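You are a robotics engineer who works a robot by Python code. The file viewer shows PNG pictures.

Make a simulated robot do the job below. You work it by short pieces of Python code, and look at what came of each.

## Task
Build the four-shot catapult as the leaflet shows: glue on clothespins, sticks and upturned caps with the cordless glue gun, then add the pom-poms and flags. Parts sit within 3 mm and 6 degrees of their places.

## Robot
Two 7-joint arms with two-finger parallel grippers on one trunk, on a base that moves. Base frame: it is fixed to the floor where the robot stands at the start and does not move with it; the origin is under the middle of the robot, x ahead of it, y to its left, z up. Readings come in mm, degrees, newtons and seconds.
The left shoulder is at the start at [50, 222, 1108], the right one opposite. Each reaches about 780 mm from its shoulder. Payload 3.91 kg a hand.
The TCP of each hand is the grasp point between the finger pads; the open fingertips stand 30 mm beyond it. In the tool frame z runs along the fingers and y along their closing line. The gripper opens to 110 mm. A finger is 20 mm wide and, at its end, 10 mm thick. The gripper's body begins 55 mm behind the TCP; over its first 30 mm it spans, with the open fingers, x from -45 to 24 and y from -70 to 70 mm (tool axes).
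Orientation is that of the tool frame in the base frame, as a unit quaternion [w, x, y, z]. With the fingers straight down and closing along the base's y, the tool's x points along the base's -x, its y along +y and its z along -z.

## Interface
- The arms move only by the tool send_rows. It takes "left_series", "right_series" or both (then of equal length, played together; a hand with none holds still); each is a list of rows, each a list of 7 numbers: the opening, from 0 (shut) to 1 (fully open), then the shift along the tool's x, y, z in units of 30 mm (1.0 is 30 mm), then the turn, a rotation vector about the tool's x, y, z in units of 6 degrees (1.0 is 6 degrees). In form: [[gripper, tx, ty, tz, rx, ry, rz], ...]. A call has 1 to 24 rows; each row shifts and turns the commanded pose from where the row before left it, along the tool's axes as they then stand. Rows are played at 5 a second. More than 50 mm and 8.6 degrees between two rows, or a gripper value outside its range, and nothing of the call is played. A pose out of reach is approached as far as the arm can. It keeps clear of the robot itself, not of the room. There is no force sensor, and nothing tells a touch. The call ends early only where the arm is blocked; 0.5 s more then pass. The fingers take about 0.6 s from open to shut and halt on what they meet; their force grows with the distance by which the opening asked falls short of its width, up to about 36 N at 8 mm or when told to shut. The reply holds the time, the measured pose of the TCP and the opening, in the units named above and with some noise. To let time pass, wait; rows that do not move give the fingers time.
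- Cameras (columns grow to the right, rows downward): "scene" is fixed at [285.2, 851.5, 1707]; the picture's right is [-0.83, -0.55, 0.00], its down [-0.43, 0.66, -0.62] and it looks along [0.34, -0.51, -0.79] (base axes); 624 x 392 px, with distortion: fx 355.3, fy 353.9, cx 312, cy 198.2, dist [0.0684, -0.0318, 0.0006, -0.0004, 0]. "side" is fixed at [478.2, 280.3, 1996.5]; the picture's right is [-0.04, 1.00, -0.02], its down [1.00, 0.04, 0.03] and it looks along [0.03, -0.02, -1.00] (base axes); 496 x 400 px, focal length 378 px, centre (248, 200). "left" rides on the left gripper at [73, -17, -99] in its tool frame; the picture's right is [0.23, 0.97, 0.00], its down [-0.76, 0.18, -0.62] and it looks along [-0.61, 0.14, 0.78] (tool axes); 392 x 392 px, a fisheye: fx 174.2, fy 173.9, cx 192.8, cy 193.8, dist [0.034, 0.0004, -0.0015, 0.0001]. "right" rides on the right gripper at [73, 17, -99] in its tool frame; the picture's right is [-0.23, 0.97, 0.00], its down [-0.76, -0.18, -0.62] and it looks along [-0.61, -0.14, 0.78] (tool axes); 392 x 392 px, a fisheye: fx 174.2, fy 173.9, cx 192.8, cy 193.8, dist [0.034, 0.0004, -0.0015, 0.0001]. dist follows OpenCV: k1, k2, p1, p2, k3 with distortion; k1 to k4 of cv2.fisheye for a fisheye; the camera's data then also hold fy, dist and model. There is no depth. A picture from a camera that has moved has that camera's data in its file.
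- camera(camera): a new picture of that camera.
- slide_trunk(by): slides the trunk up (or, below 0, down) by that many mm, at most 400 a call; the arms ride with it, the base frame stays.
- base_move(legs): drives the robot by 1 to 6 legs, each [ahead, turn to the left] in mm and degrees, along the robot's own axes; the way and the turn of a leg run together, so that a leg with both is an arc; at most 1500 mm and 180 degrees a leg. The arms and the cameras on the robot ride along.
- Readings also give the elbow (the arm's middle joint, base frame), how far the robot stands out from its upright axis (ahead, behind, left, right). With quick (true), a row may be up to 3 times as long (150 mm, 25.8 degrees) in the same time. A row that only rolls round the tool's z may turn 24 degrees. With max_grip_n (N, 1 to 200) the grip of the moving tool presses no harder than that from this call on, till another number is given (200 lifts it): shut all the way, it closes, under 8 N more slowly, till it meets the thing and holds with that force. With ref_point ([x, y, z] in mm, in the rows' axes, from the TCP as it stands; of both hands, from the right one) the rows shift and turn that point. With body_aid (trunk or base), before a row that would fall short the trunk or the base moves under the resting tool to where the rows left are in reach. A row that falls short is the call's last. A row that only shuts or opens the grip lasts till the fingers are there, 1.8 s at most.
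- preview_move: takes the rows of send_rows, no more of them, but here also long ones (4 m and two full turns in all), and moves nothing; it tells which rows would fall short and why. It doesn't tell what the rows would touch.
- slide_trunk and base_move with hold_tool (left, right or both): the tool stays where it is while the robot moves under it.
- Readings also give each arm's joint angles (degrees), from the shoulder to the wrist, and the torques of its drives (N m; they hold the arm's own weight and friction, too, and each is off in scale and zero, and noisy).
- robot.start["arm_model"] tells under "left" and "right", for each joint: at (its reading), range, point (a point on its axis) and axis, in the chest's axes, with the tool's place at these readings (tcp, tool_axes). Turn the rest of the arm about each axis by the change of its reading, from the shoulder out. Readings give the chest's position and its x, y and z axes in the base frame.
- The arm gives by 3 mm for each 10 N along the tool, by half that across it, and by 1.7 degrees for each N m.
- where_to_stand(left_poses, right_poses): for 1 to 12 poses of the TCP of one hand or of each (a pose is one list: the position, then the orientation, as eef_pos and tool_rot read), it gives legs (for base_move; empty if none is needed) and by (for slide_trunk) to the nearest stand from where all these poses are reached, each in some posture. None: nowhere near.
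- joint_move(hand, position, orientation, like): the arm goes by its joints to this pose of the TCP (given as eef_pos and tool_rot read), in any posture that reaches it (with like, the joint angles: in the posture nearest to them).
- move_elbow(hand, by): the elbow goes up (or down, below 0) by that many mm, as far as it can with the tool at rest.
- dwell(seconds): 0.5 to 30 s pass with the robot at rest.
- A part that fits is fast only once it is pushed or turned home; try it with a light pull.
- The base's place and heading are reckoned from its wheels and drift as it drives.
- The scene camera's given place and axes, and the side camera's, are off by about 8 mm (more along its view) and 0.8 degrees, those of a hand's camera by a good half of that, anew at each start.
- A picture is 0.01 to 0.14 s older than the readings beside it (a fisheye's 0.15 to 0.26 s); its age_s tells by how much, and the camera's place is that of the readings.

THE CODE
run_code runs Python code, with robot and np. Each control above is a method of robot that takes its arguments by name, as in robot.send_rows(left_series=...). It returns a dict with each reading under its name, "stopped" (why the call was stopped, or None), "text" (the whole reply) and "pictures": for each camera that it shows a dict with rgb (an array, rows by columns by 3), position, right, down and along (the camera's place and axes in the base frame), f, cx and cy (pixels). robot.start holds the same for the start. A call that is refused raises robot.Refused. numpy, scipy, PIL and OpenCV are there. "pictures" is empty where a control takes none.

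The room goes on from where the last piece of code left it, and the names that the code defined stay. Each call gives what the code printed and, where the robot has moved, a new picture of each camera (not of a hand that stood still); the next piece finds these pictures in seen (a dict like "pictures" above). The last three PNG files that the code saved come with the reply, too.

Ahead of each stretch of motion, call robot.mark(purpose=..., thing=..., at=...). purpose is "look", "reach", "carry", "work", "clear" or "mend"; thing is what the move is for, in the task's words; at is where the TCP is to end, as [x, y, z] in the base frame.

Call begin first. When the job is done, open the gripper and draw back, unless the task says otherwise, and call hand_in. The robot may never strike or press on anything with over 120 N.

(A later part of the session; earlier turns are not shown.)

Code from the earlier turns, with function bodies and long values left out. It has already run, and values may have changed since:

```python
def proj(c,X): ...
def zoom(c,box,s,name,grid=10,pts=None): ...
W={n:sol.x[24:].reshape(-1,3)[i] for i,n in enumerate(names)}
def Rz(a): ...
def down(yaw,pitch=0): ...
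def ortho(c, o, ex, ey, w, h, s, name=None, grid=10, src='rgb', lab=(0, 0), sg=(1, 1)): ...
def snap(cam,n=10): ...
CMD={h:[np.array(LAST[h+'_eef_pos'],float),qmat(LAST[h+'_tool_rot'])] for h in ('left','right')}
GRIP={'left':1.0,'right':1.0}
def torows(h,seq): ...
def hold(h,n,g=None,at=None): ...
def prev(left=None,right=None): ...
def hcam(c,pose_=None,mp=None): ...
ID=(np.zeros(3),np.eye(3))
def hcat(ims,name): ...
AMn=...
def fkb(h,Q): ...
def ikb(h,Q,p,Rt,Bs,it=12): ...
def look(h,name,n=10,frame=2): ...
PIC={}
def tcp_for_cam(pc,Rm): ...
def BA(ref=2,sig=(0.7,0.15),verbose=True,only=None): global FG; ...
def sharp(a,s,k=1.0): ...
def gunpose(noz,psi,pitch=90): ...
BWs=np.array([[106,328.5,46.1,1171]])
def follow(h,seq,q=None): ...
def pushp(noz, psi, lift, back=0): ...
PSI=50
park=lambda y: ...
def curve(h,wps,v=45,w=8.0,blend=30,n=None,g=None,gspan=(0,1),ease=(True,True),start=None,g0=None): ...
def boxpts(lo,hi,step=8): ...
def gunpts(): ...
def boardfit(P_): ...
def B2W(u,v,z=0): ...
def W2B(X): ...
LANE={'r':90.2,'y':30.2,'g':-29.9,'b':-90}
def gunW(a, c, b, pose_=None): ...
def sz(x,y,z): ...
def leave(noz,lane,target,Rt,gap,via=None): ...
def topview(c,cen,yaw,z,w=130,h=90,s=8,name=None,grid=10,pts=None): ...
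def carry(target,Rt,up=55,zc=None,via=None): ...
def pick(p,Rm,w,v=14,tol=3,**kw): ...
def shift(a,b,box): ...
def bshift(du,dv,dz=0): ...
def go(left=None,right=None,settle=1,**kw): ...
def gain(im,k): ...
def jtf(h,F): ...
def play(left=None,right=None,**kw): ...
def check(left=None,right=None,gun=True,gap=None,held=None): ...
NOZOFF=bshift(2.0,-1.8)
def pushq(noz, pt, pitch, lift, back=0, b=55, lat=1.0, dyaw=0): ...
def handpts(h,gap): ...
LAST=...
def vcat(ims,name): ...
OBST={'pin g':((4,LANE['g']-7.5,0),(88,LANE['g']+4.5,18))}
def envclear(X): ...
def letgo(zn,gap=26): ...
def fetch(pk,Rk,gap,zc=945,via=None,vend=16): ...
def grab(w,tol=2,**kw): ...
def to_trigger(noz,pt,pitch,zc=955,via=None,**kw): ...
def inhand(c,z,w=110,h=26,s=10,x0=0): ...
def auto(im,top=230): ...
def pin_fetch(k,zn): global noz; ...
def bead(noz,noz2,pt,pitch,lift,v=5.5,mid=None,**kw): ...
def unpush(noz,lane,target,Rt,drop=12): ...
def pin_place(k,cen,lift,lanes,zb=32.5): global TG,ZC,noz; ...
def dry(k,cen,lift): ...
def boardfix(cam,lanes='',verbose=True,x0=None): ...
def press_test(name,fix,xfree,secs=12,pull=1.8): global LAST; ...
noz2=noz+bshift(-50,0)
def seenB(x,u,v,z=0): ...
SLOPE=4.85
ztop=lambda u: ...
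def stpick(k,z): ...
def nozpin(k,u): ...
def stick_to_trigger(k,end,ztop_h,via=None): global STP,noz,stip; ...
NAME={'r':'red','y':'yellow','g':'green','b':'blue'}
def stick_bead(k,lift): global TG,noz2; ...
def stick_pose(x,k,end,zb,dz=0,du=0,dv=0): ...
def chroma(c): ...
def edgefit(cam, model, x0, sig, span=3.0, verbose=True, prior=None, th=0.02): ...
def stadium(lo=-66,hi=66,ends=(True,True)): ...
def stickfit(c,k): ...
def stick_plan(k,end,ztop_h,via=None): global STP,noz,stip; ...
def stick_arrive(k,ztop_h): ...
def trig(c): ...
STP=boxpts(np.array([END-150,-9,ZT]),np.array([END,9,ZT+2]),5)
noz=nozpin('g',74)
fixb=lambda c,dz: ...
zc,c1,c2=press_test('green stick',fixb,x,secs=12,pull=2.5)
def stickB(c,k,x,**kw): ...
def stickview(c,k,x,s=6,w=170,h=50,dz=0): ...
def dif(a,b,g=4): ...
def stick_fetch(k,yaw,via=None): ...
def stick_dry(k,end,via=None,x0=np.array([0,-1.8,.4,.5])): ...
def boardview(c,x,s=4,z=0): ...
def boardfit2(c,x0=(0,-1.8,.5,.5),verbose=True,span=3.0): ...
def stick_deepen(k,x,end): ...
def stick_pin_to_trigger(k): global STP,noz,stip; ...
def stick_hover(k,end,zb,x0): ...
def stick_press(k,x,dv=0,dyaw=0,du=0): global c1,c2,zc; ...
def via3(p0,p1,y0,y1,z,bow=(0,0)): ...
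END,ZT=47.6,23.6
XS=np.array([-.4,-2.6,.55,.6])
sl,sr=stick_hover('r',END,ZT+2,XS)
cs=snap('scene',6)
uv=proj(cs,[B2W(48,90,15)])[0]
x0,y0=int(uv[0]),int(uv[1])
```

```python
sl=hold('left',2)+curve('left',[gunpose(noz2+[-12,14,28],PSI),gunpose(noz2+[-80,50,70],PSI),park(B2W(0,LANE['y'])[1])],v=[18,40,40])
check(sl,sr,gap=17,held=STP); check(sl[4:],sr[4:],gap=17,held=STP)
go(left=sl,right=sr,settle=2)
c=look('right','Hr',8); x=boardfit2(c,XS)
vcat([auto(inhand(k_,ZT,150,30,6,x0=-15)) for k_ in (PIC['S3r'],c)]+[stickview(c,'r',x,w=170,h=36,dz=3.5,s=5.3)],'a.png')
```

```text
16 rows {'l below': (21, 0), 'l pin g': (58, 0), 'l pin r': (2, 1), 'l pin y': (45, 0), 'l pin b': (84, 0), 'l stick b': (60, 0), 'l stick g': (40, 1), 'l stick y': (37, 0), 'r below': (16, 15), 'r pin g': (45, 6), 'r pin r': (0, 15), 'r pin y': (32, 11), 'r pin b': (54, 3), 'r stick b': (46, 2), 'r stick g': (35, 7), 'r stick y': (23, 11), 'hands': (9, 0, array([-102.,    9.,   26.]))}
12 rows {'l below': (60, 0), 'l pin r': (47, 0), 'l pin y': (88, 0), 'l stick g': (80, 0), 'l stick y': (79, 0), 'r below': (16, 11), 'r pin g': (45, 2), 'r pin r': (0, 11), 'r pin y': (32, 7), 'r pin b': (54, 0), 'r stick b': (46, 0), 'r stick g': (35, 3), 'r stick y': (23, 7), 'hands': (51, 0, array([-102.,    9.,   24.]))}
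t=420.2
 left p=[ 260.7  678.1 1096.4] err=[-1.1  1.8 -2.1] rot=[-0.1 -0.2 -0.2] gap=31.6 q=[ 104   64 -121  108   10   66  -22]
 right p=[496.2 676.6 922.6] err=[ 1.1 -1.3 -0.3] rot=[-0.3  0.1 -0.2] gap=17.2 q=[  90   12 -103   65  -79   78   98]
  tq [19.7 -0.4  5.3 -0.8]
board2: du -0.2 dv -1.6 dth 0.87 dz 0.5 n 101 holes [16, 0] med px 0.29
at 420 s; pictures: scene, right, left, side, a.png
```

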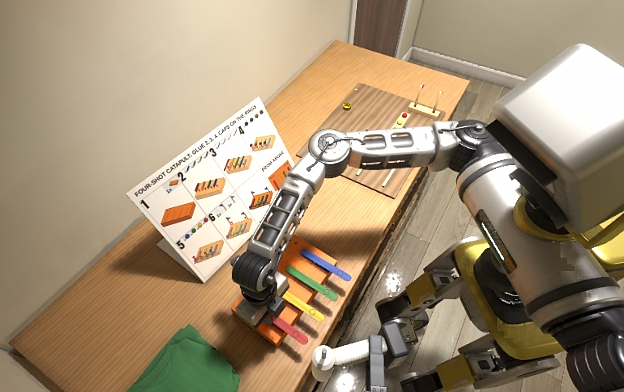

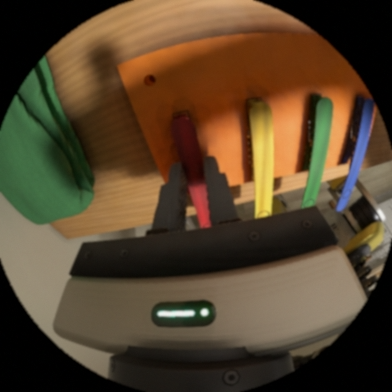

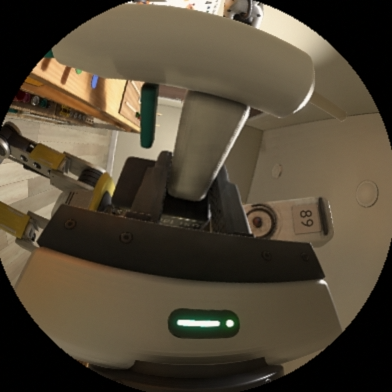

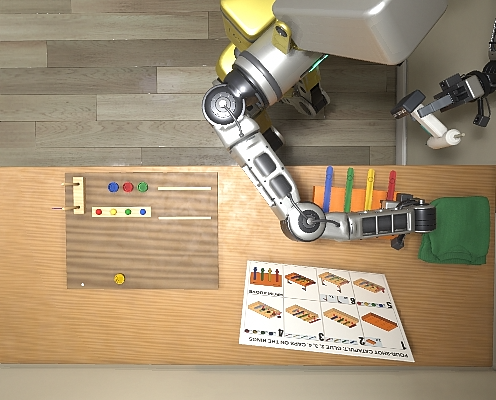

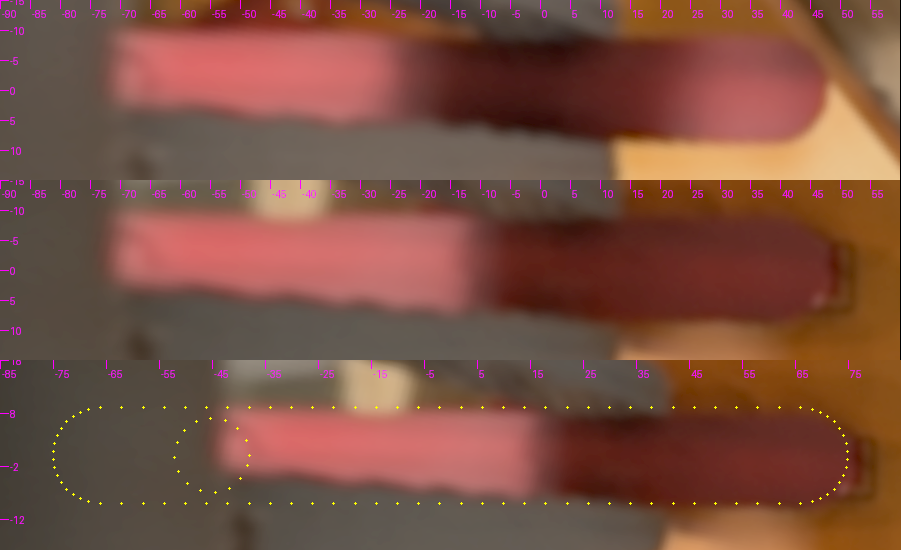

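```python
stick_press('r',x,dv=-.7,dyaw=0,du=-.2)
```

```text
[-0.4493339   0.28287201 -7.8235338 ]
t=420.7
 right p=[495.7 678.1 919.2] err=[ 1.1 -0.1  4.1] rot=[-0.1  0.2 -0. ] gap=17.2 q=[  90   11 -103   64  -79   77   97]
  tq [15.9  1.1  3.6  0.1]
glue age 4.199999999999989
board2: du -0.7 dv -2.5 dth 0.55 dz -3.3 n 100 holes [16, 0] med px 0.22
contact at 918.9 pressed 3.8 [16.31, 0.75, 3.38]
t=433.8
 right p=[495.8 678.2 919.5] err=[ 1.2  0.  -1.7] rot=[-0.3  0.1 -0. ] gap=17.2 q=[  90   11 -103   64  -79   78   97]
  tq [23.8  1.3  7.  -0.2]
board2: du -0.6 dv -2.2 dth 0.55 dz 2.3 n 101 holes [16, 0] med px 0.25
hand rose from the board by 0.48 mm
at 434 s; pictures: scene, right, side, b.png, a.png
```

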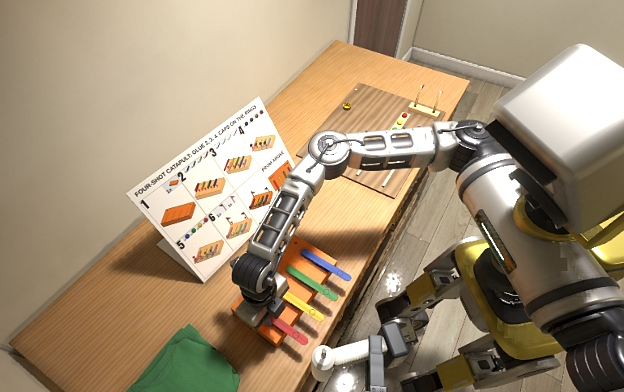

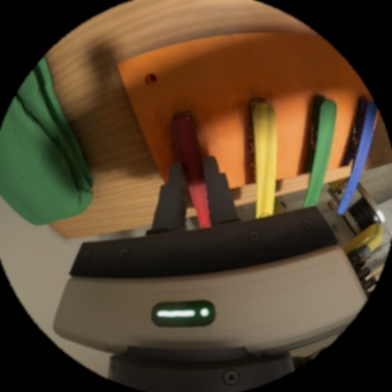

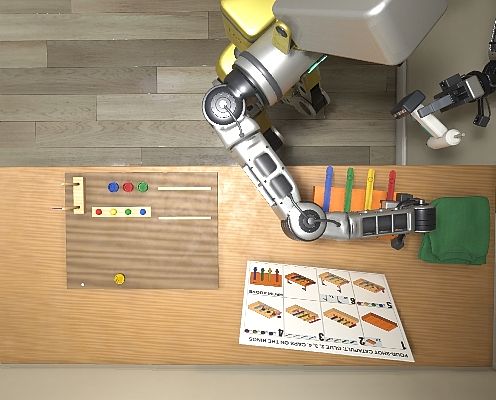

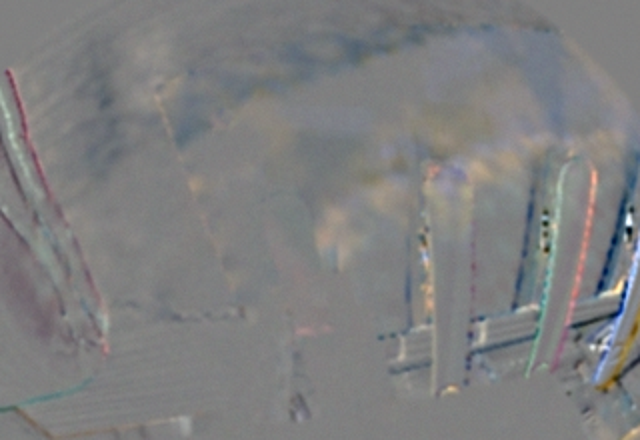

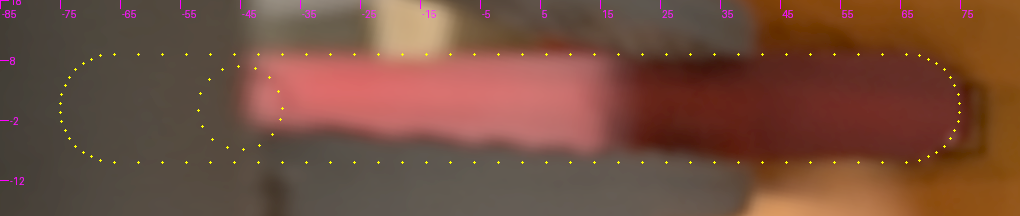

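```python
zc_r=zc; OBST['stick r']=((-62,80.5,11),(88,99,27))
print(robot.start['arm_model']['right']['range'])
k_=PIC['Sy']; print(k_['gap'])
ims=[auto(ortho(hcam(PIC[n],ID),(10,-45,-45),(0,1,0),(0,0,1),90,85,6,None,grid=5,src='f32',lab=(-45,-45))) for n in ('Sg','rel_g')]
print(PIC['Sg']['gap'],PIC['rel_g']['gap'])
hcat(ims,'a.png')
zoom(PIC['Sy'],(270,0,392,135),6,'b.png')
```

```text
[[-66.0, 170.0], [-23.0, 147.0], [-147.0, 147.0], [2.0, 144.0], [-164.0, 164.0], [-115.0, 115.0], [-172.0, 172.0]]
33.7
35.8 27.7
at 434 s; pictures: a.png, b.png
```

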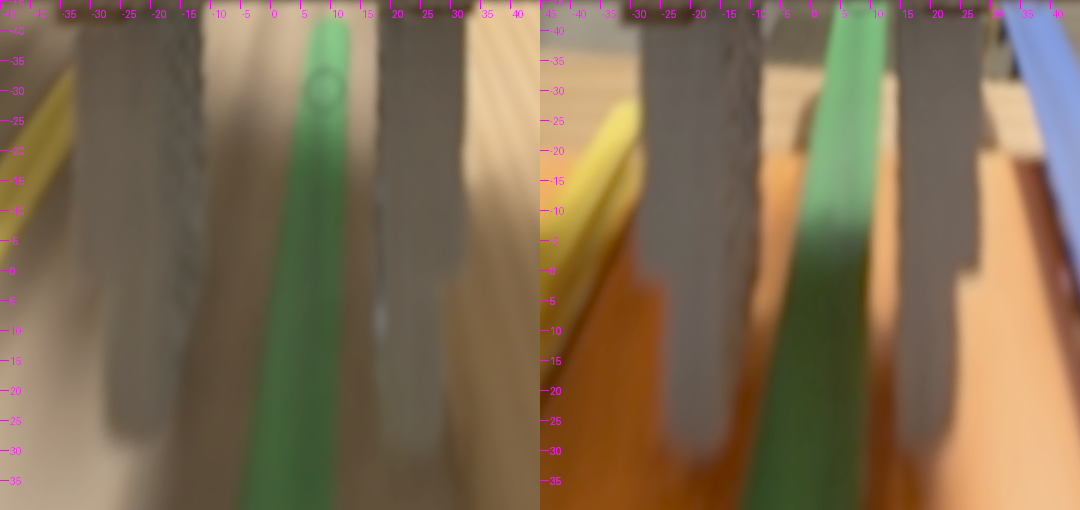

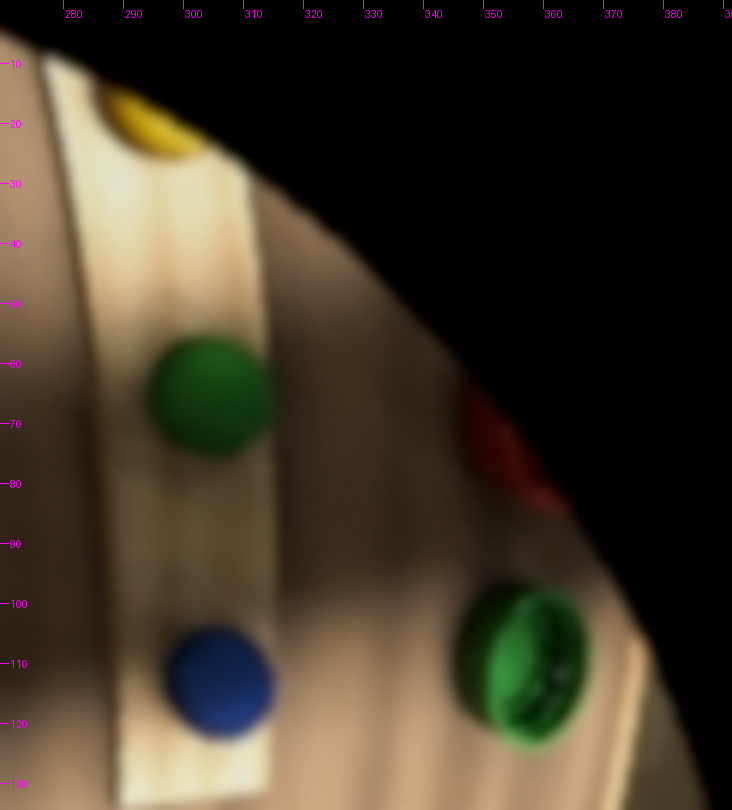

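```python
RHO=60; CG=29.0
def Rroll(rho=None,dyaw=0):
    rho=RHO if rho is None else rho; G=Rz(PSI+dyaw); z=G[:,1]*np.sin(np.radians(rho))-np.array([0,0,np.cos(np.radians(rho))]); return np.c_[G[:,0],np.cross(z,G[:,0]),z]
def pushr(noz,lift,back=0,b=55,lat=4):
    Rm=Rroll(); G=Rz(PSI)
    e=np.array(noz,float)+NOZOFF*.5-b*G[:,0]+lat*G[:,1]+[0,0,70.3-(lat+5)/np.tan(np.radians(RHO))+lift]
    return e-Rm@np.array([0,-(CG/2+10.5),28.5])-back*Rm[:,2],Rm
UR=-31.0
def nozring(k,du=0,dv=0,h=3.2): return B2W(UR+du,LANE[k]+dv-.3,ztop(UR+du)+2+h)-NOZOFF
a_=np.arange(0,6.28,.3); CAP=np.vstack([np.c_[15.3*np.cos(a_),15.3*np.sin(a_),np.full(len(a_),z)] for z in (19,25,31)])
_hp=handpts
def handpts(h,gap):
    sg=1 if h=='right' else -1; g=gap/2; o=[]
    for s_ in (1,-1):
        o.append(boxpts(np.array([-10,g,2]),np.array([10,g+11,30.5]),2.5)*[1,s_,1]); o.append(boxpts(np.array([-10,g,-55]),np.array([10,g+15,2]),3)*[1,s_,1])
    o.append(boxpts(np.array([-26,-72,-110]),np.array([26,72,-55]),6)); o.append(boxpts(np.array([-47,-26,-115]),np.array([-24,26,-60]),6)); o.append(boxpts(np.array([-42,-42,-230]),np.array([42,42,-110]),14))
    o.append(boxpts(np.array([52,17*sg-18,-135]),np.array([102,17*sg+18,-88])))
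    return np.vstack(o)
for k in 'bgyr':
    n_=nozring(k); L=[(*gunpose(n_,PSI),0)]
    for lift,back in ((-6,30),(-6,0),(9,0),(11,0)): print(k,lift,back,end=' '); check(L,[(*pushr(n_,lift,back),0)],gap=CG,held=CAP)
```

```text
b -6 30 1 rows {'l below': (64, 0), 'l pin g': (60, 0), 'l pin b': (34, 0), 'l stick b': (0, 0), 'l stick g': (39, 0), 'l stick y': (74, 0), 'l stick r': (94, 0), 'r below': (93, 0), 'r pin b': (74, 0), 'r stick b': (61, 0), 'hands': (20, 0, array([-10., -26.,  30.]))}
b -6 0 1 rows {'l below': (64, 0), 'l pin g': (60, 0), 'l pin b': (34, 0), 'l stick b': (0, 0), 'l stick g': (39, 0), 'l stick y': (74, 0), 'l stick r': (94, 0), 'r below': (78, 0), 'r pin b': (67, 0), 'r stick b': (40, 0), 'r stick g': (92, 0), 'hands': (17, 0, array([  7., -29.,  -1.]))}
b 9 0 1 rows {'l below': (64, 0), 'l pin g': (60, 0), 'l pin b': (34, 0), 'l stick b': (0, 0), 'l stick g': (39, 0), 'l stick y': (74, 0), 'l stick r': (94, 0), 'r below': (93, 0), 'r pin b': (74, 0), 'r stick b': (48, 0), 'r stick g': (99, 0), 'hands': (5, 0, array([  7., -29.,   2.]))}
b 11 0 1 rows {'l below': (64, 0), 'l pin g': (60, 0), 'l pin b': (34, 0), 'l stick b': (0, 0), 'l stick g': (39, 0), 'l stick y': (74, 0), 'l stick r': (94, 0), 'r below': (95, 0), 'r pin b': (75, 0), 'r stick b': (49, 0), 'hands': (5, 0, array([  7., -29.,   2.]))}
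g -6 30 1 rows {'l below': (64, 0), 'l pin g': (34, 0), 'l pin y': (60, 0), 'l pin b': (60, 0), 'l stick b': (41, 0), 'l stick g': (0, 0), 'l stick y': (39, 0), 'l stick r': (74, 0), 'r below': (69, 0), 'r pin g': (73, 0), 'r pin b': (47, 0), 'r stick b': (29, 0), 'r stick g': (61, 0), 'hands': (20, 0, array([-10., -26.,  30.]))}
g -6 0 1 rows {'l below': (64, 0), 'l pin g': (34, 0), 'l pin y': (60, 0), 'l pin b': (60, 0), 'l stick b': (41, 0), 'l stick g': (0, 0), 'l stick y': (39, 0), 'l stick r': (74, 0), 'r below': (45, 0), 'r pin g': (67, 0), 'r pin b': (38, 0), 'r stick b': (14, 0), 'r stick g': (40, 0), 'r stick y': (92, 0), 'hands': (17, 0, array([  7., -29.,  -1.]))}
g 9 0 1 rows {'l below': (64, 0), 'l pin g': (34, 0), 'l pin y': (60, 0), 'l pin b': (60, 0), 'l stick b': (41, 0), 'l stick g': (0, 0), 'l stick y': (39, 0), 'l stick r': (74, 0), 'r below': (60, 0), 'r pin g': (74, 0), 'r pin b': (49, 0), 'r stick b': (29, 0), 'r stick g': (47, 0), 'r stick y': (99, 0), 'hands': (5, 0, array([  7., -29.,   2.]))}
g 11 0 1 rows {'l below': (64, 0), 'l pin g': (34, 0), 'l pin y': (60, 0), 'l pin b': (60, 0), 'l stick b': (41, 0), 'l stick g': (0, 0), 'l stick y': (39, 0), 'l stick r': (74, 0), 'r below': (62, 0), 'r pin g': (75, 0), 'r pin b': (51, 0), 'r stick b': (31, 0), 'r stick g': (49, 0), 'hands': (5, 0, array([  7., -29.,   2.]))}
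y -6 30 1 rows {'l below': (64, 0), 'l pin g': (61, 0), 'l pin r': (60, 0), 'l pin y': (34, 0), 'l pin b': (99, 0), 'l stick b': (51, 0), 'l stick g': (42, 0), 'l stick y': (0, 0), 'l stick r': (38, 0), 'r below': (60, 0), 'r pin g': (48, 0), 'r pin y': (74, 0), 'r pin b': (40, 0), 'r stick b': (32, 0), 'r stick g': (29, 0), 'r stick y': (61, 0), 'hands': (20, 0, array([-10., -26.,  30.]))}
y -6 0 1 rows {'l below': (64, 0), 'l pin g': (61, 0), 'l pin r': (60, 0), 'l pin y': (34, 0), 'l pin b': (99, 0), 'l stick b': (51, 0), 'l stick g': (42, 0), 'l stick y': (0, 0), 'l stick r': (38, 0), 'r below': (45, 0), 'r pin g': (38, 0), 'r pin y': (68, 0), 'r pin b': (25, 0), 'r stick b': (17, 0), 'r stick g': (14, 0), 'r stick y': (40, 0), 'r stick r': (92, 0), 'hands': (17, 0, array([  7., -29.,  -1.]))}
y 9 0 1 rows {'l below': (64, 0), 'l pin g': (61, 0), 'l pin r': (60, 0), 'l pin y': (34, 0), 'l pin b': (99, 0), 'l stick b': (51, 0), 'l stick g': (42, 0), 'l stick y': (0, 0), 'l stick r': (38, 0), 'r below': (60, 0), 'r pin g': (49, 0), 'r pin y': (74, 0), 'r pin b': (40, 0), 'r stick b': (32, 0), 'r stick g': (29, 0), 'r stick y': (48, 0), 'r stick r': (99, 0), 'hands': (5, 0, array([  7., -29.,   2.]))}
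y 11 0 1 rows {'l below': (64, 0), 'l pin g': (61, 0), 'l pin r': (60, 0), 'l pin y': (34, 0), 'l pin b': (99, 0), 'l stick b': (51, 0), 'l stick g': (42, 0), 'l stick y': (0, 0), 'l stick r': (38, 0), 'r below': (62, 0), 'r pin g': (51, 0), 'r pin y': (75, 0), 'r pin b': (42, 0), 'r stick b': (34, 0), 'r stick g': (31, 0), 'r stick y': (49, 0), 'hands': (5, 0, array([  7., -29.,   2.]))}
r -6 30 1 rows {'l below': (64, 0), 'l pin r': (34, 0), 'l pin y': (61, 0), 'l stick b': (74, 0), 'l stick g': (51, 0), 'l stick y': (41, 0), 'l stick r': (0, 0), 'r below': (60, 0), 'r pin g': (41, 0), 'r pin r': (73, 0), 'r pin y': (48, 0), 'r pin b': (46, 0), 'r stick b': (37, 0), 'r stick g': (32, 0), 'r stick y': (29, 0), 'r stick r': (61, 0), 'hands': (20, 0, array([-10., -26.,  30.]))}
r -6 0 1 rows {'l below': (64, 0), 'l pin r': (34, 0), 'l pin y': (61, 0), 'l stick b': (74, 0), 'l stick g': (51, 0), 'l stick y': (41, 0), 'l stick r': (0, 0), 'r below': (45, 0), 'r pin g': (26, 0), 'r pin r': (67, 0), 'r pin y': (39, 0), 'r pin b': (45, 0), 'r stick b': (36, 0), 'r stick g': (17, 0), 'r stick y': (14, 0), 'r stick r': (40, 0), 'hands': (17, 0, array([  7., -29.,  -1.]))}
r 9 0 1 rows {'l below': (64, 0), 'l pin r': (34, 0), 'l pin y': (61, 0), 'l stick b': (74, 0), 'l stick g': (51, 0), 'l stick y': (41, 0), 'l stick r': (0, 0), 'r below': (60, 0), 'r pin g': (41, 0), 'r pin r': (74, 0), 'r pin y': (50, 0), 'r pin b': (56, 0), 'r stick b': (47, 0), 'r stick g': (32, 0), 'r stick y': (29, 0), 'r stick r': (47, 0), 'hands': (5, 0, array([  7., -29.,   2.]))}
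r 11 0 1 rows {'l below': (64, 0), 'l pin r': (34, 0), 'l pin y': (61, 0), 'l stick b': (74, 0), 'l stick g': (51, 0), 'l stick y': (41, 0), 'l stick r': (0, 0), 'r below': (62, 0), 'r pin g': (43, 0), 'r pin r': (75, 0), 'r pin y': (52, 0), 'r pin b': (57, 0), 'r stick b': (49, 0), 'r stick g': (34, 0), 'r stick y': (31, 0), 'r stick r': (48, 0), 'hands': (5, 0, array([  7., -29.,   2.]))}
at 434 s; pictures: none, as the robot has not moved
```

```python
robot.mark(purpose='clear',thing='red stick',at=[float(a) for a in CMD['right'][0]])
letgo(zc_r,26)
c=look('right','rel_r',8)
def cap_fetch(k,yaw,via=None,pitch=0,z0=965):
    pk=np.r_[W[k+'cap'][:2],881.]; Rk=down(yaw,pitch); p=CMD['right'][0]
    s=curve('right',[(np.r_[p[:2],z0],None)]+(via or [])+[(np.r_[pk[:2],960],Rk),(pk+[0,0,28],None)],v=[22]+[48]*(1+len(via or []))+[22],w=8.4,blend=22,g=46/110,gspan=(.25,.6))
    check(None,s); print(follow('right',s)); prev(right=s)
    robot.mark(purpose='reach',thing=NAME[k]+' cap',at=[float(a) for a in pk])
    return s
s=cap_fetch('r',-86,via=[((560,330,975),down(-140))])
q=follow('right',s)[0]
s2=curve('right',[((560,300,1000),down(-110)),pushr(nozring('r'),-4,30),pushr(nozring('r'),9)],start=s[-1]); print(follow('right',s2,q))
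s2=curve('right',[((560,250,1000),down(-110)),pushr(nozring('b'),-4,30),pushr(nozring('b'),9)],start=s[-1]); print(follow('right',s2,q))
```

```text
t=434.3
 right p=[495.4 678.1 919.3] err=[ 0.8 -0.1  0.4] rot=[-0.2  0.1 -0. ] gap=17.2 q=[  90   11 -103   64  -79   78   98]
  tq [21.9 -0.1  6.8  0.7]
t=434.9
 right p=[495.5 678.3 919.4] err=[0.9 0.1 0.5] rot=[-0.2  0.1 -0. ] gap=26.0 q=[  90   11 -103   64  -79   78   97]
  tq [20.3  0.   5.4  0.1]
22 rows {'r below': (23, 0), 'r pin g': (41, 4), 'r pin r': (7, 0), 'r pin y': (28, 0), 'r pin b': (42, 5), 'r stick b': (34, 5), 'r stick g': (32, 4), 'r stick y': (24, 0), 'r stick r': (2, 0)}
(array([[  32.95889559,  139.80729191, -112.88706754,  110.18612912,  -39.2022328 ,   27.37387148, -120.08031573]]), np.float64(-56.567008900859335), array([ 364.,  -22., 1348.]))
right hand would fall short: row 16, 17, 18, 19 (row 16: joint 2 at its end (1 is at the shoulder); short by 5.0 mm and 1.0 degrees; another posture of the arm reaches the last pose; with body_aid the robot looks for a place from which the rows are in reach)
(array([[-66.        , 147.        ,  40.06283477, 102.6249058 ,  22.31984027,  30.15892179, -30.11546805]]), np.float64(-33.7128958093874), array([ 577.,  279., 1261.]))
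(array([[ 12.46325918,  71.93123477, -28.95844275, 129.97039249, -61.51485036,  53.89675108,  24.43330128]]), np.float64(-32.74379528596538), array([ 530.,   44., 1076.]))
at 435 s; pictures: scene, right, side
```

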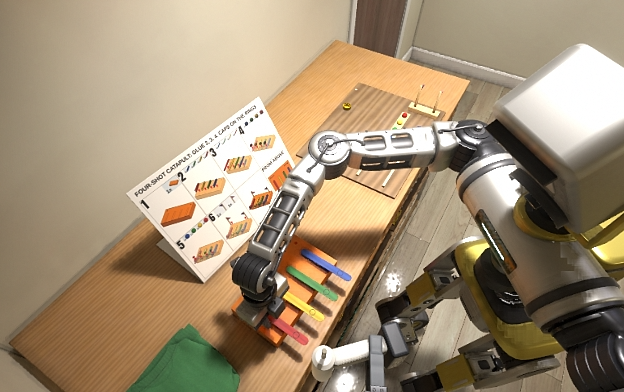

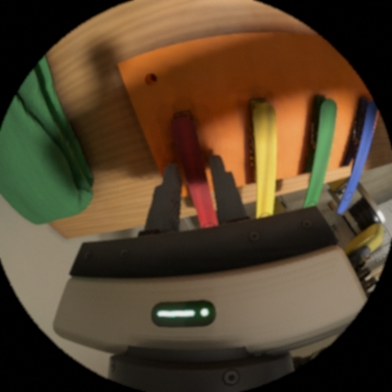

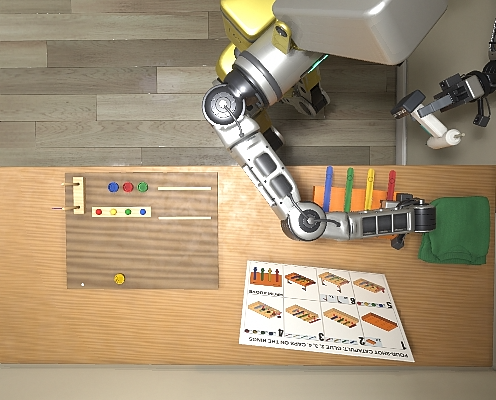

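```python
pk=np.r_[W['rcap'][:2],881.]; p=CMD['right'][0]
def pv(s):
    if len(s)>24:
        idx=np.linspace(0,len(s)-1,24).round().astype(int); s=[s[i] for i in idx]
    r=robot.preview_move(right_series=torows('right',s)); return r
for yaw in (-86,-266):
  for via in ([((600,250,975),down((yaw-180)/2)),((600,-20,965),down(yaw))],[((620,250,975),down((yaw-180)/2)),((620,-60,965),down(yaw))],[((560,300,975),down((yaw-180)/2))]):
    s=curve('right',[(np.r_[p[:2],965],None)]+via+[(np.r_[pk[:2],945],down(yaw)),(pk+[0,0,28],None)],v=[22]+[48]*len(via)+[36,18],w=8.4,blend=40,g=46/110,gspan=(.25,.6))
    r=pv(s); print(yaw,len(s),r['text'][:230])
print(r.keys())
rg=AMn['right']['rg']; rng=np.random.default_rng(0); Q0=rng.uniform(rg[:,0],rg[:,1],(300,7))
for yaw in (-86,-266):
    Q,m=ikb('right',Q0,pk,down(yaw),np.repeat(BWs,300,0),40); i=np.argsort(-m)[:120:15]
    for j in i: print(yaw,Q[j].round(),m[j].round(1),(Rz(46.1)@fkb('right',Q[j:j+1])[2][0,3]+[106,328.5,1171]).round())
```

```text
-86 24 every row is in reach
-86 25 every row is in reach
-86 25 right hand would fall short: row 18, 19, 20, 21, 22 (row 18: joint 2 at its end (1 is at the shoulder); short by 30.0 mm and 3.0 degrees; another posture of the arm reaches the last pose; with body_aid the robot looks for a place 
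-266 24 every row is in reach
-266 25 every row is in reach
-266 25 right hand would fall short: row 18, 19, 20, 21, 22 (row 18: joint 2 at its end (1 is at the shoulder); short by 30.0 mm and 3.0 degrees; another posture of the arm reaches the last pose; with body_aid the robot looks for a place 
dict_keys(['stopped', 'text', 'right hand would fall short', 'pictures'])
-86 [ 134.   58.   91.  109. -103.  -46.  -29.] 35.5 [ 560.  100. 1269.]
-86 [ 84.  52. 111. 109. -81. -75. -30.] 35.5 [ 594.  161. 1147.]
-86 [ 73.  49. 114. 109. -76. -83. -29.] 32.0 [ 590.  170. 1111.]
-86 [ -28.  122.  -96.  109. -112.  -37.  -25.] 24.7 [ 535.   76. 1297.]
-86 [ -12.  124. -103.  109. -126.  -28.  -16.] 23.1 [ 504.   50. 1319.]
-86 [ 81.  51. 112. 109. 100.  77. 150.] 21.7 [ 593.  164. 1137.]
-86 [  23.  131. -114.  109.  -12.   19. -143.] 15.8 [ 417.   -9. 1336.]
-86 [  36.  135. -116.  109.  -42.   24. -118.] 11.5 [ 375.  -32. 1328.]
-266 [ 92.  54. 109. 109.  96.  70. -31.] 35.5 [ 593.  153. 1170.]
-266 [133.  58.  92. 109.  78.  47. -29.] 35.5 [ 562.  103. 1266.]
-266 [ 72.  49. 114. 109. 104.  84. -28.] 31.4 [ 590.  171. 1108.]
-266 [103.  56. 105. 109. -89. -64. 149.] 23.3 [ 589.  141. 1200.]
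-266 [ 87.  53. 110. 109. -82. -73. 150.] 22.5 [ 594.  158. 1156.]
-266 [   6.  127. -110.  109.   28.   21.    4.] 20.0 [ 463.   20. 1333.]
-266 [  16.  129. -113.  109.    5.   19.   24.] 17.6 [ 436.    2. 1337.]
-266 [  36.  136. -116.  108.  137.  -25. -117.] 11.3 [ 372.  -34. 1327.]
at 435 s; pictures: scene, side
```

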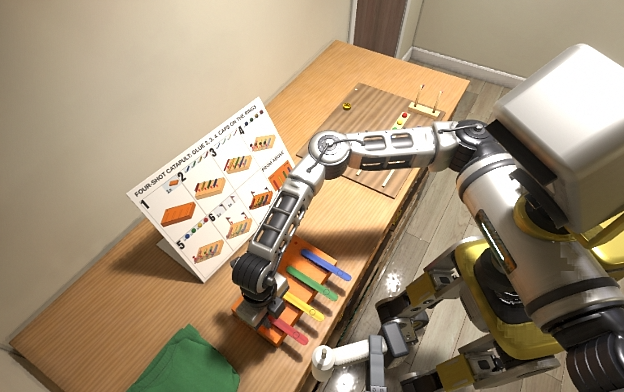

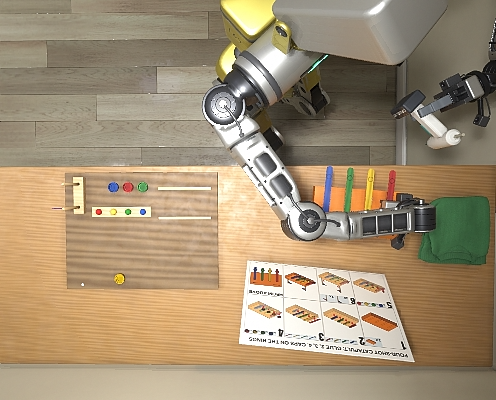

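```python
def cap_fetch(k,yaw,via,z0=965,pitch=0):
    pk=np.r_[W[k+'cap'][:2],881.]; p=CMD['right'][0]
    s=curve('right',[(np.r_[p[:2],z0],None)]+via+[(np.r_[pk[:2],945],down(yaw,pitch)),(pk+[0,0,28],None)],v=[22]+[48]*len(via)+[36,18],w=8.4,blend=40,g=46/110,gspan=(.25,.6))
    check(None,s); r=pv(s); print(r['text'][:250])
    if r['text'][:9]!='every row': raise RuntimeError('reach')
    robot.mark(purpose='reach',thing=NAME[k]+' cap',at=[float(a) for a in pk])
    return s
s=cap_fetch('r',-86,[((600,250,975),down(-133)),((605,-30,965),down(-86))])
go(right=s,settle=2); print(LAST['right_elbow'] if 'right_elbow' in LAST else [k for k in LAST])
c=look('right','Cr',8)
auto(topview(hcam(c),W['rcap'],90,860,130,70,7)).save('a.png')
```

```text
24 rows {'r below': (23, 0), 'r pin g': (41, 4), 'r pin r': (7, 0), 'r pin y': (28, 0), 'r pin b': (41, 5), 'r stick b': (33, 5), 'r stick g': (32, 4), 'r stick y': (24, 0), 'r stick r': (2, 0)}
every row is in reach
t=441.8
 right p=[488.2 -98.3 912.5] err=[-1.  -1.   3.5] rot=[-0.   0.2 -0.3] gap=46.0 q=[  39  143 -112  110  -50   32 -112]
  tq [-7.1 10.6  2.3 -2.2]
[338.1, -30.3, 1342.0]
at 442 s; pictures: scene, right, side, a.png
```

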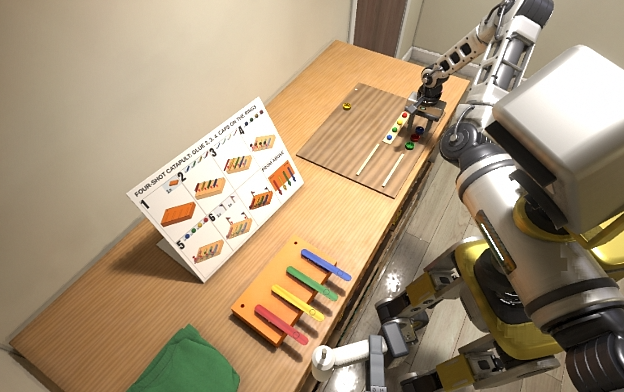

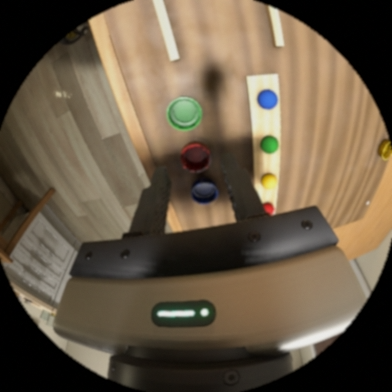

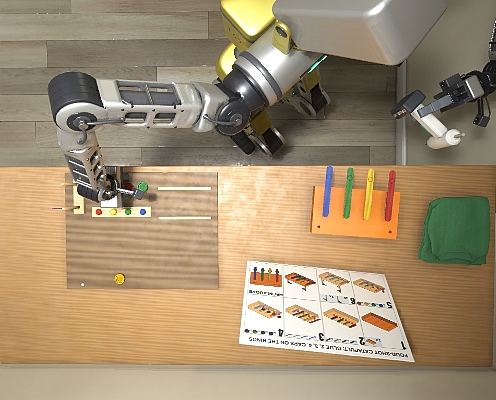

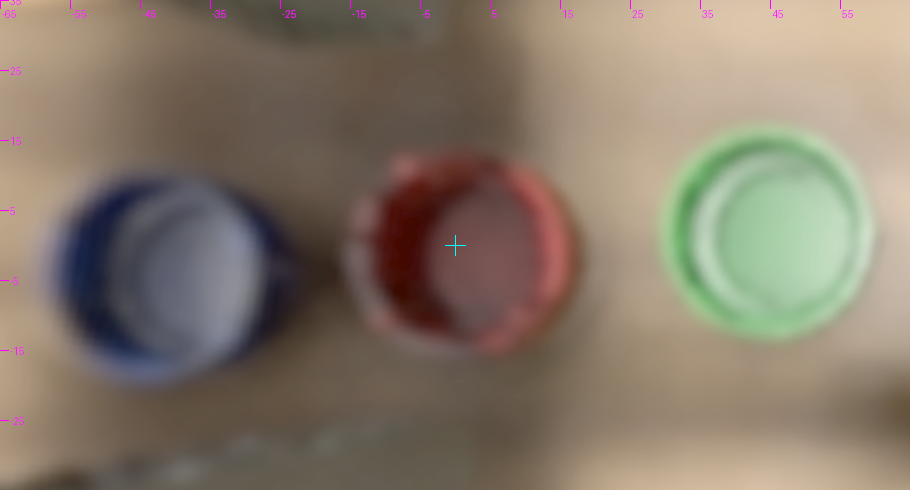

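```python
pk=np.r_[W['rcap'][:2]+[1.2,-2.2],878.8]
s=curve('right',[(pk+[0,0,12],None),(pk,None)],v=[12,7],blend=0,ease=False,g=38/110,gspan=(0,.6)); print(pv(s)['text'])
go(right=s,settle=2)
c=look('right','Cr2',8)
hcat([auto(inhand(c,z,60,50,7)) for z in (19,31)],'a.png')
zoom(c,(150,90,250,230),6,'b.png')
```

```text
every row is in reach
t=443.3
 right p=[ 489.5 -101.2  881.8] err=[-0.9 -1.7  3. ] rot=[-0.2  0.2 -0.3] gap=37.9 q=[  41  138 -116  108  -50   28 -111]
  tq [-7.3 11.5  2.6 -1.5]
at 443 s; pictures: scene, right, side, a.png, b.png
```

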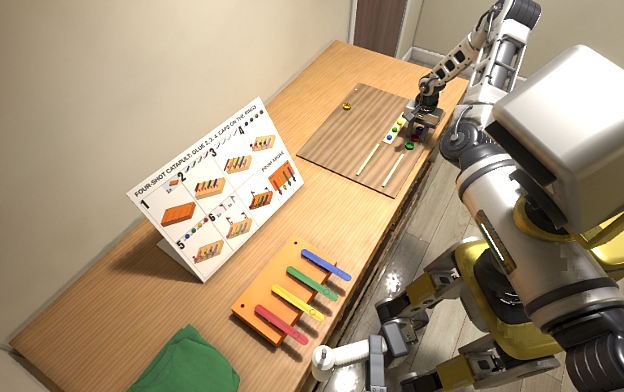

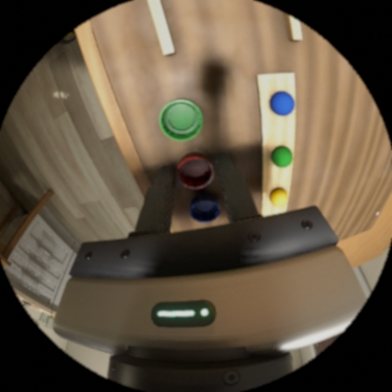

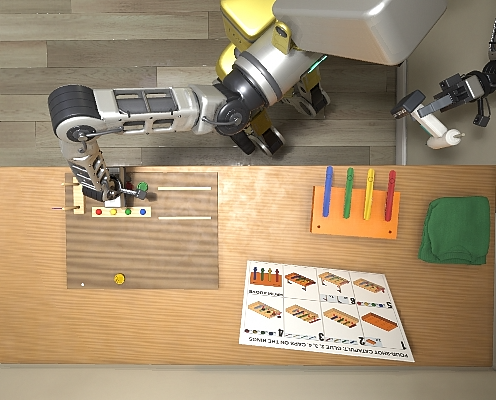

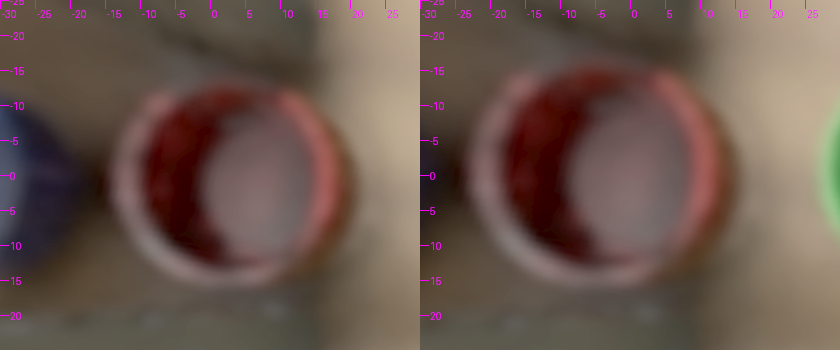

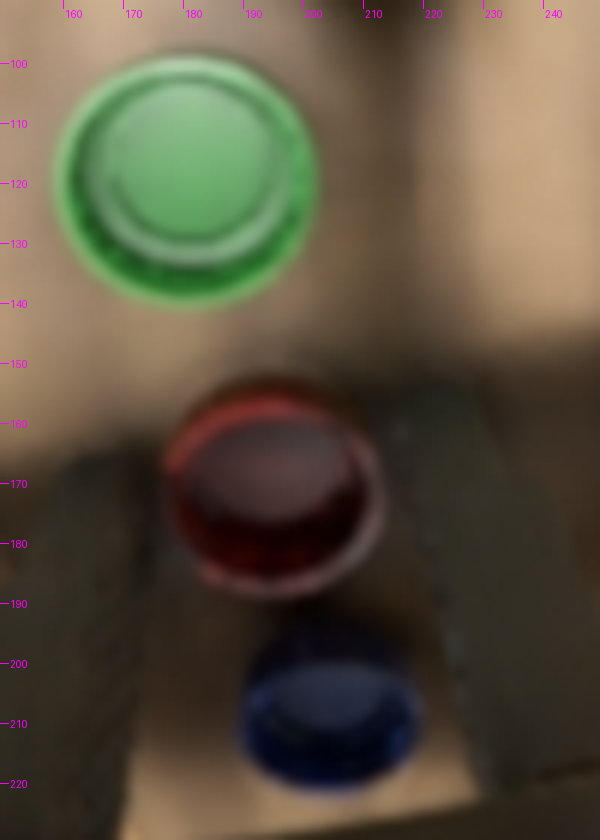

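```python
grab(29.3,tol=2.5)
c=look('right','Cr3',8); CG=LAST['right_finger_gap']
hcat([auto(inhand(c,z,60,50,7)) for z in (20,32)],'a.png')
def cap_to_trigger(k,via,z0=945,lift0=-5):
    global noz
    noz=nozring(k,du=9); p=CMD['right'][0]; pre=pushr(noz,lift0,32)
    sr=curve('right',[(np.r_[p[:2],z0],None)]+via+[(pre[0]-40*Rz(PSI)[:,1]+[0,0,22],pre[1]),pre,pushr(noz,lift0)],v=[22]+[46]*(1+len(via))+[22,12],w=8.3,blend=22)
    sl=curve('left',[gunpose(noz+[-45,30,70],PSI),gunpose(noz+[0,0,35],PSI),gunpose(noz,PSI)],v=[30,24,12])
    sl=hold('left',max(0,len(sr)-len(sl)-3))+sl
    check(sl,sr,gap=CG,held=CAP); print(pv(sr)['text'][:300]); 
    robot.mark(purpose='carry',thing=NAME[k]+' cap, by way of the glue gun trigger',at=[float(a) for a in sr[-1][0]])
    return sl,sr
sl,sr=cap_to_trigger('r',[((590,-20,970),down(-90)),((600,250,1000),down(-112))])
```

```text
t=443.9
 right p=[ 489.5 -101.1  881.9] err=[-0.9 -1.6  3.1] rot=[-0.2  0.2 -0.3] gap=29.2 q=[  41  138 -116  108  -50   28 -111]
  tq [-6.7 11.   2.4 -2. ]
26 rows {'l below': (53, 25), 'l pin g': (92, 22), 'l pin r': (27, 25), 'l pin y': (56, 25), 'l stick b': (70, 25), 'l stick g': (48, 25), 'l stick y': (41, 25), 'l stick r': (0, 22), 'r below': (13, 0), 'r pin g': (26, 25), 'r pin r': (61, 25), 'r pin y': (39, 25), 'r pin b': (45, 25), 'r stick b': (36, 23), 'r stick g': (17, 25), 'r stick y': (14, 25), 'r stick r': (40, 25), 'hands': (16, 25, array([  7., -30.,  -1.]))}
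right hand would fall short: row 22, 23, 24 (row 22: joint 1, 2 at its end (1 is at the shoulder); short by 13.0 mm and 0.0 degrees; another posture of the arm reaches the last pose; with body_aid the robot looks for a place from which the rows are in reach)
at 444 s; pictures: scene, right, side, a.png
```

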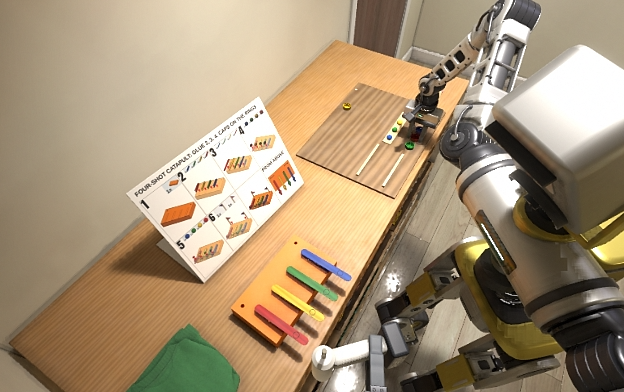

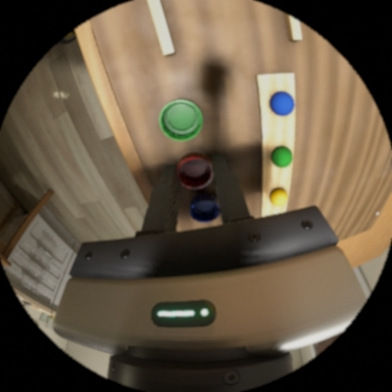

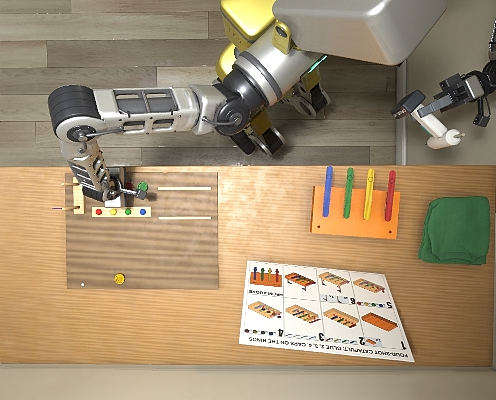

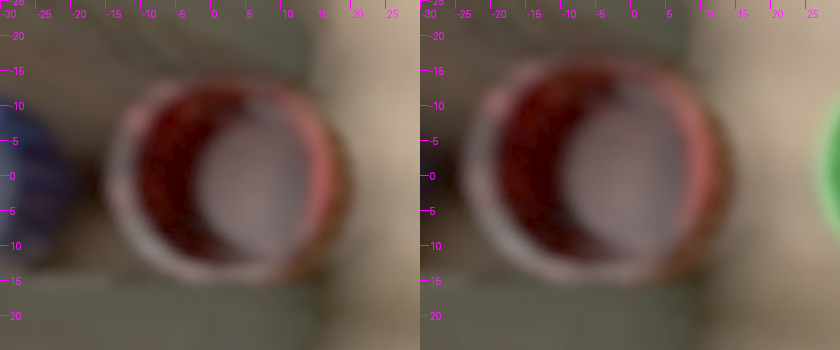

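```python
def sols(h,p,Rm,n=400,show=10,filt=None):
    rg=AMn[h]['rg']; Q0=rng.uniform(rg[:,0],rg[:,1],(n,7)); Q,m=ikb(h,Q0,p,Rm,np.repeat(BWs,n,0),40)
    E=fkb(h,Q)[2][:,3]@Rz(46.1).T+[106,328.5,1171]; ok=m>0
    if filt: ok&=filt(Q)
    i=np.nonzero(ok)[0]; i=i[np.argsort(E[i,2])]; i=i[np.linspace(0,len(i)-1,show).astype(int)] if len(i) else i
    for j in i: print('  ',Q[j].round(),m[j].round(1),E[j].round())
print(LAST['right_joint angles'],[k for k in LAST]); print(LAST['chest_position'] if 'chest_position' in LAST else '')
for k in 'rb':
    print(k); sols('right',*pushr(nozring(k),9),filt=lambda Q:(Q[:,2]<0)&(Q[:,5]>0),show=8)
    print(k,'place'); sols('right',B2W(UR,LANE[k],56),down(-181,SLOPE),filt=lambda Q:(Q[:,2]<0)&(Q[:,5]>0),show=5)
```

```text
[40.9, 137.6, -116.4, 108.2, -50.5, 28.0, -111.4] ['stopped', 'text', 'time', 'left_eef_pos', 'left_tool_rot', 'left_finger_gap', 'left_joint angles', 'left_joint torques', 'left_elbow', 'right_eef_pos', 'right_tool_rot', 'right_finger_gap', 'right_joint angles', 'right_joint torques', 'right_elbow', "right joints allow a turn about the tool's z of", 'trunk travel left (down, up)', 'robot x, y, heading', 'stands out', 'chest position', 'chest axes', 'pictures']

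r
   [  28.   13.  -19.  102. -102.   91.   39.] 24.0 [449. 279. 922.]
   [ 32.  22. -29. 102. -94.  80.  41.] 34.8 [490. 256. 944.]
   [ 40.  32. -42. 102. -85.  68.  41.] 41.6 [529. 237. 981.]
   [ 53.  41. -62. 102. -72.  54.  37.] 41.6 [ 567.  227. 1037.]
   [ 69.  44. -82. 102. -58.  43.  30.] 41.6 [ 587.  230. 1090.]
   [  83.   44. -101.  102.  -41.   35.   20.] 41.6 [ 596.  240. 1139.]
   [  98.   40. -121.  102.  -14.   29.   -1.] 26.3 [ 594.  260. 1194.]
   [ 110.   32. -138.  102.   18.   30.  -27.] 9.1 [ 579.  290. 1244.]
r place
   [  73.    7.  -73.   74. -106.   97.  110.] 18.2 [ 512.  404. 1087.]
   [ 80.   8. -84.  74. -97.  90. 112.] 25.3 [ 521.  405. 1119.]
   [ 85.   9. -92.  74. -89.  84. 112.] 31.0 [ 524.  407. 1145.]
   [  97.    6. -110.   74.  -73.   72.  110.] 29.4 [ 517.  414. 1200.]
   [ 107.    1. -126.   74.  -56.   62.  104.] 20.9 [ 493.  426. 1246.]
b
   [ -2.  41.  -0. 130. -80.  84.  36.] 14.0 [452.  83. 947.]
   [ -2.  46.  -3. 130. -78.  80.  35.] 14.0 [464.  73. 963.]
   [  3.  62. -14. 130. -69.  64.  30.] 14.0 [ 506.   48. 1029.]
   [ 16.  74. -33. 130. -60.  52.  23.] 14.0 [ 533.   45. 1084.]
   [ 46.  80. -67. 130. -51.  45.  16.] 14.0 [ 549.   51. 1126.]
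   [ 73.  80. -96. 130. -46.  41.  11.] 14.0 [ 556.   57. 1148.]
   [  86.   80. -110.  130.  -43.   39.    9.] 14.0 [ 559.   61. 1159.]
   [  98.   79. -123.  130.  -39.   38.    6.] 14.0 [ 561.   65. 1170.]
b place
   [  68.   39.  -75.  121. -101.   96.  126.] 18.9 [ 582.  256. 1083.]
   [ 77.  40. -86. 121. -97.  88. 127.] 23.2 [ 591.  258. 1120.]
   [ 81.  40. -90. 121. -95.  85. 128.] 23.2 [ 593.  259. 1134.]
   [  97.   38. -107.  121.  -88.   73.  128.] 23.2 [ 592.  269. 1194.]
   [ 113.   31. -126.  121.  -79.   57.  126.] 20.6 [ 572.  290. 1265.]
at 444 s; pictures: none, as the robot has not moved
```

```python
def fkw(h,Q):
    a,b,Pj,Aj=fkb(h,np.atleast_2d(Q)); Rb=Rz(BWs[0,2]); o=np.array([BWs[0,0],BWs[0,1],BWs[0,3]])
    return a@Rb.T+o,Rb@b,Pj@Rb.T+o
def iknear(h,p,Rm,q):
    Q,m=ikb(h,np.array([q],float),p,Rm,BWs,3)
    for i in range(8): Q,m=ikb(h,Q,p,Rm,BWs,3)
    return Q[0],m[0]
def jpath(h,q0,q1,n=20,**kw):
    P,Rs,Pj=fkw(h,np.linspace(q0,q1,n)); s=[(p,Rm,GRIP[h]) for p,Rm in zip(P,Rs)]
    check(**{h:s},**kw); print(P[::3].round().astype(int).tolist()); print('tilt',np.degrees(np.arccos(-Rs[::3,2,2])).round())
print(BWs,LAST['chest position'],fkw('right',LAST['right_joint angles'])[0],LAST['right_eef_pos'])
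noz=nozring('r',du=9); pre=pushr(noz,-5,32); pj=(pre[0]-40*Rz(PSI)[:,1]+[0,0,26],pre[1])
q0,m0=iknear('right',np.r_[CMD['right'][0][:2],950],CMD['right'][1],LAST['right_joint angles']); q1,m1=iknear('right',*pj,[83,50,-101,108,-42,36,20]); print(q0.round(),m0,q1.round(),m1)
jpath('right',q0,q1,gap=CG,held=CAP)
```

```text
[[ 106.   328.5   46.1 1171. ]] [105.7, 327.8, 1168.8] [[489.48890242 -99.01533322 883.41411241]] [489.5, -101.1, 881.9]
[  37.  147. -108.  111.  -46.   37. -116.] -5.209041199248206 [ 84.  54. -96. 101. -37.  47.  14.] 42.62895555360794
20 rows {'r leaflet': (31, 11), 'r below': (-43, 8), 'r pin g': (25, 17), 'r pin y': (63, 18), 'r pin b': (0, 16), 'r stick b': (0, 16), 'r stick g': (16, 17), 'r stick y': (55, 18), 'r stick r': (98, 19)}
[[491, -97, 947], [534, -4, 883], [566, 108, 848], [582, 231, 844], [578, 352, 868], [549, 462, 915], [495, 551, 977]]
tilt [ 1. 14. 26. 38. 47. 54. 59.]
at 444 s; pictures: none, as the robot has not moved
```

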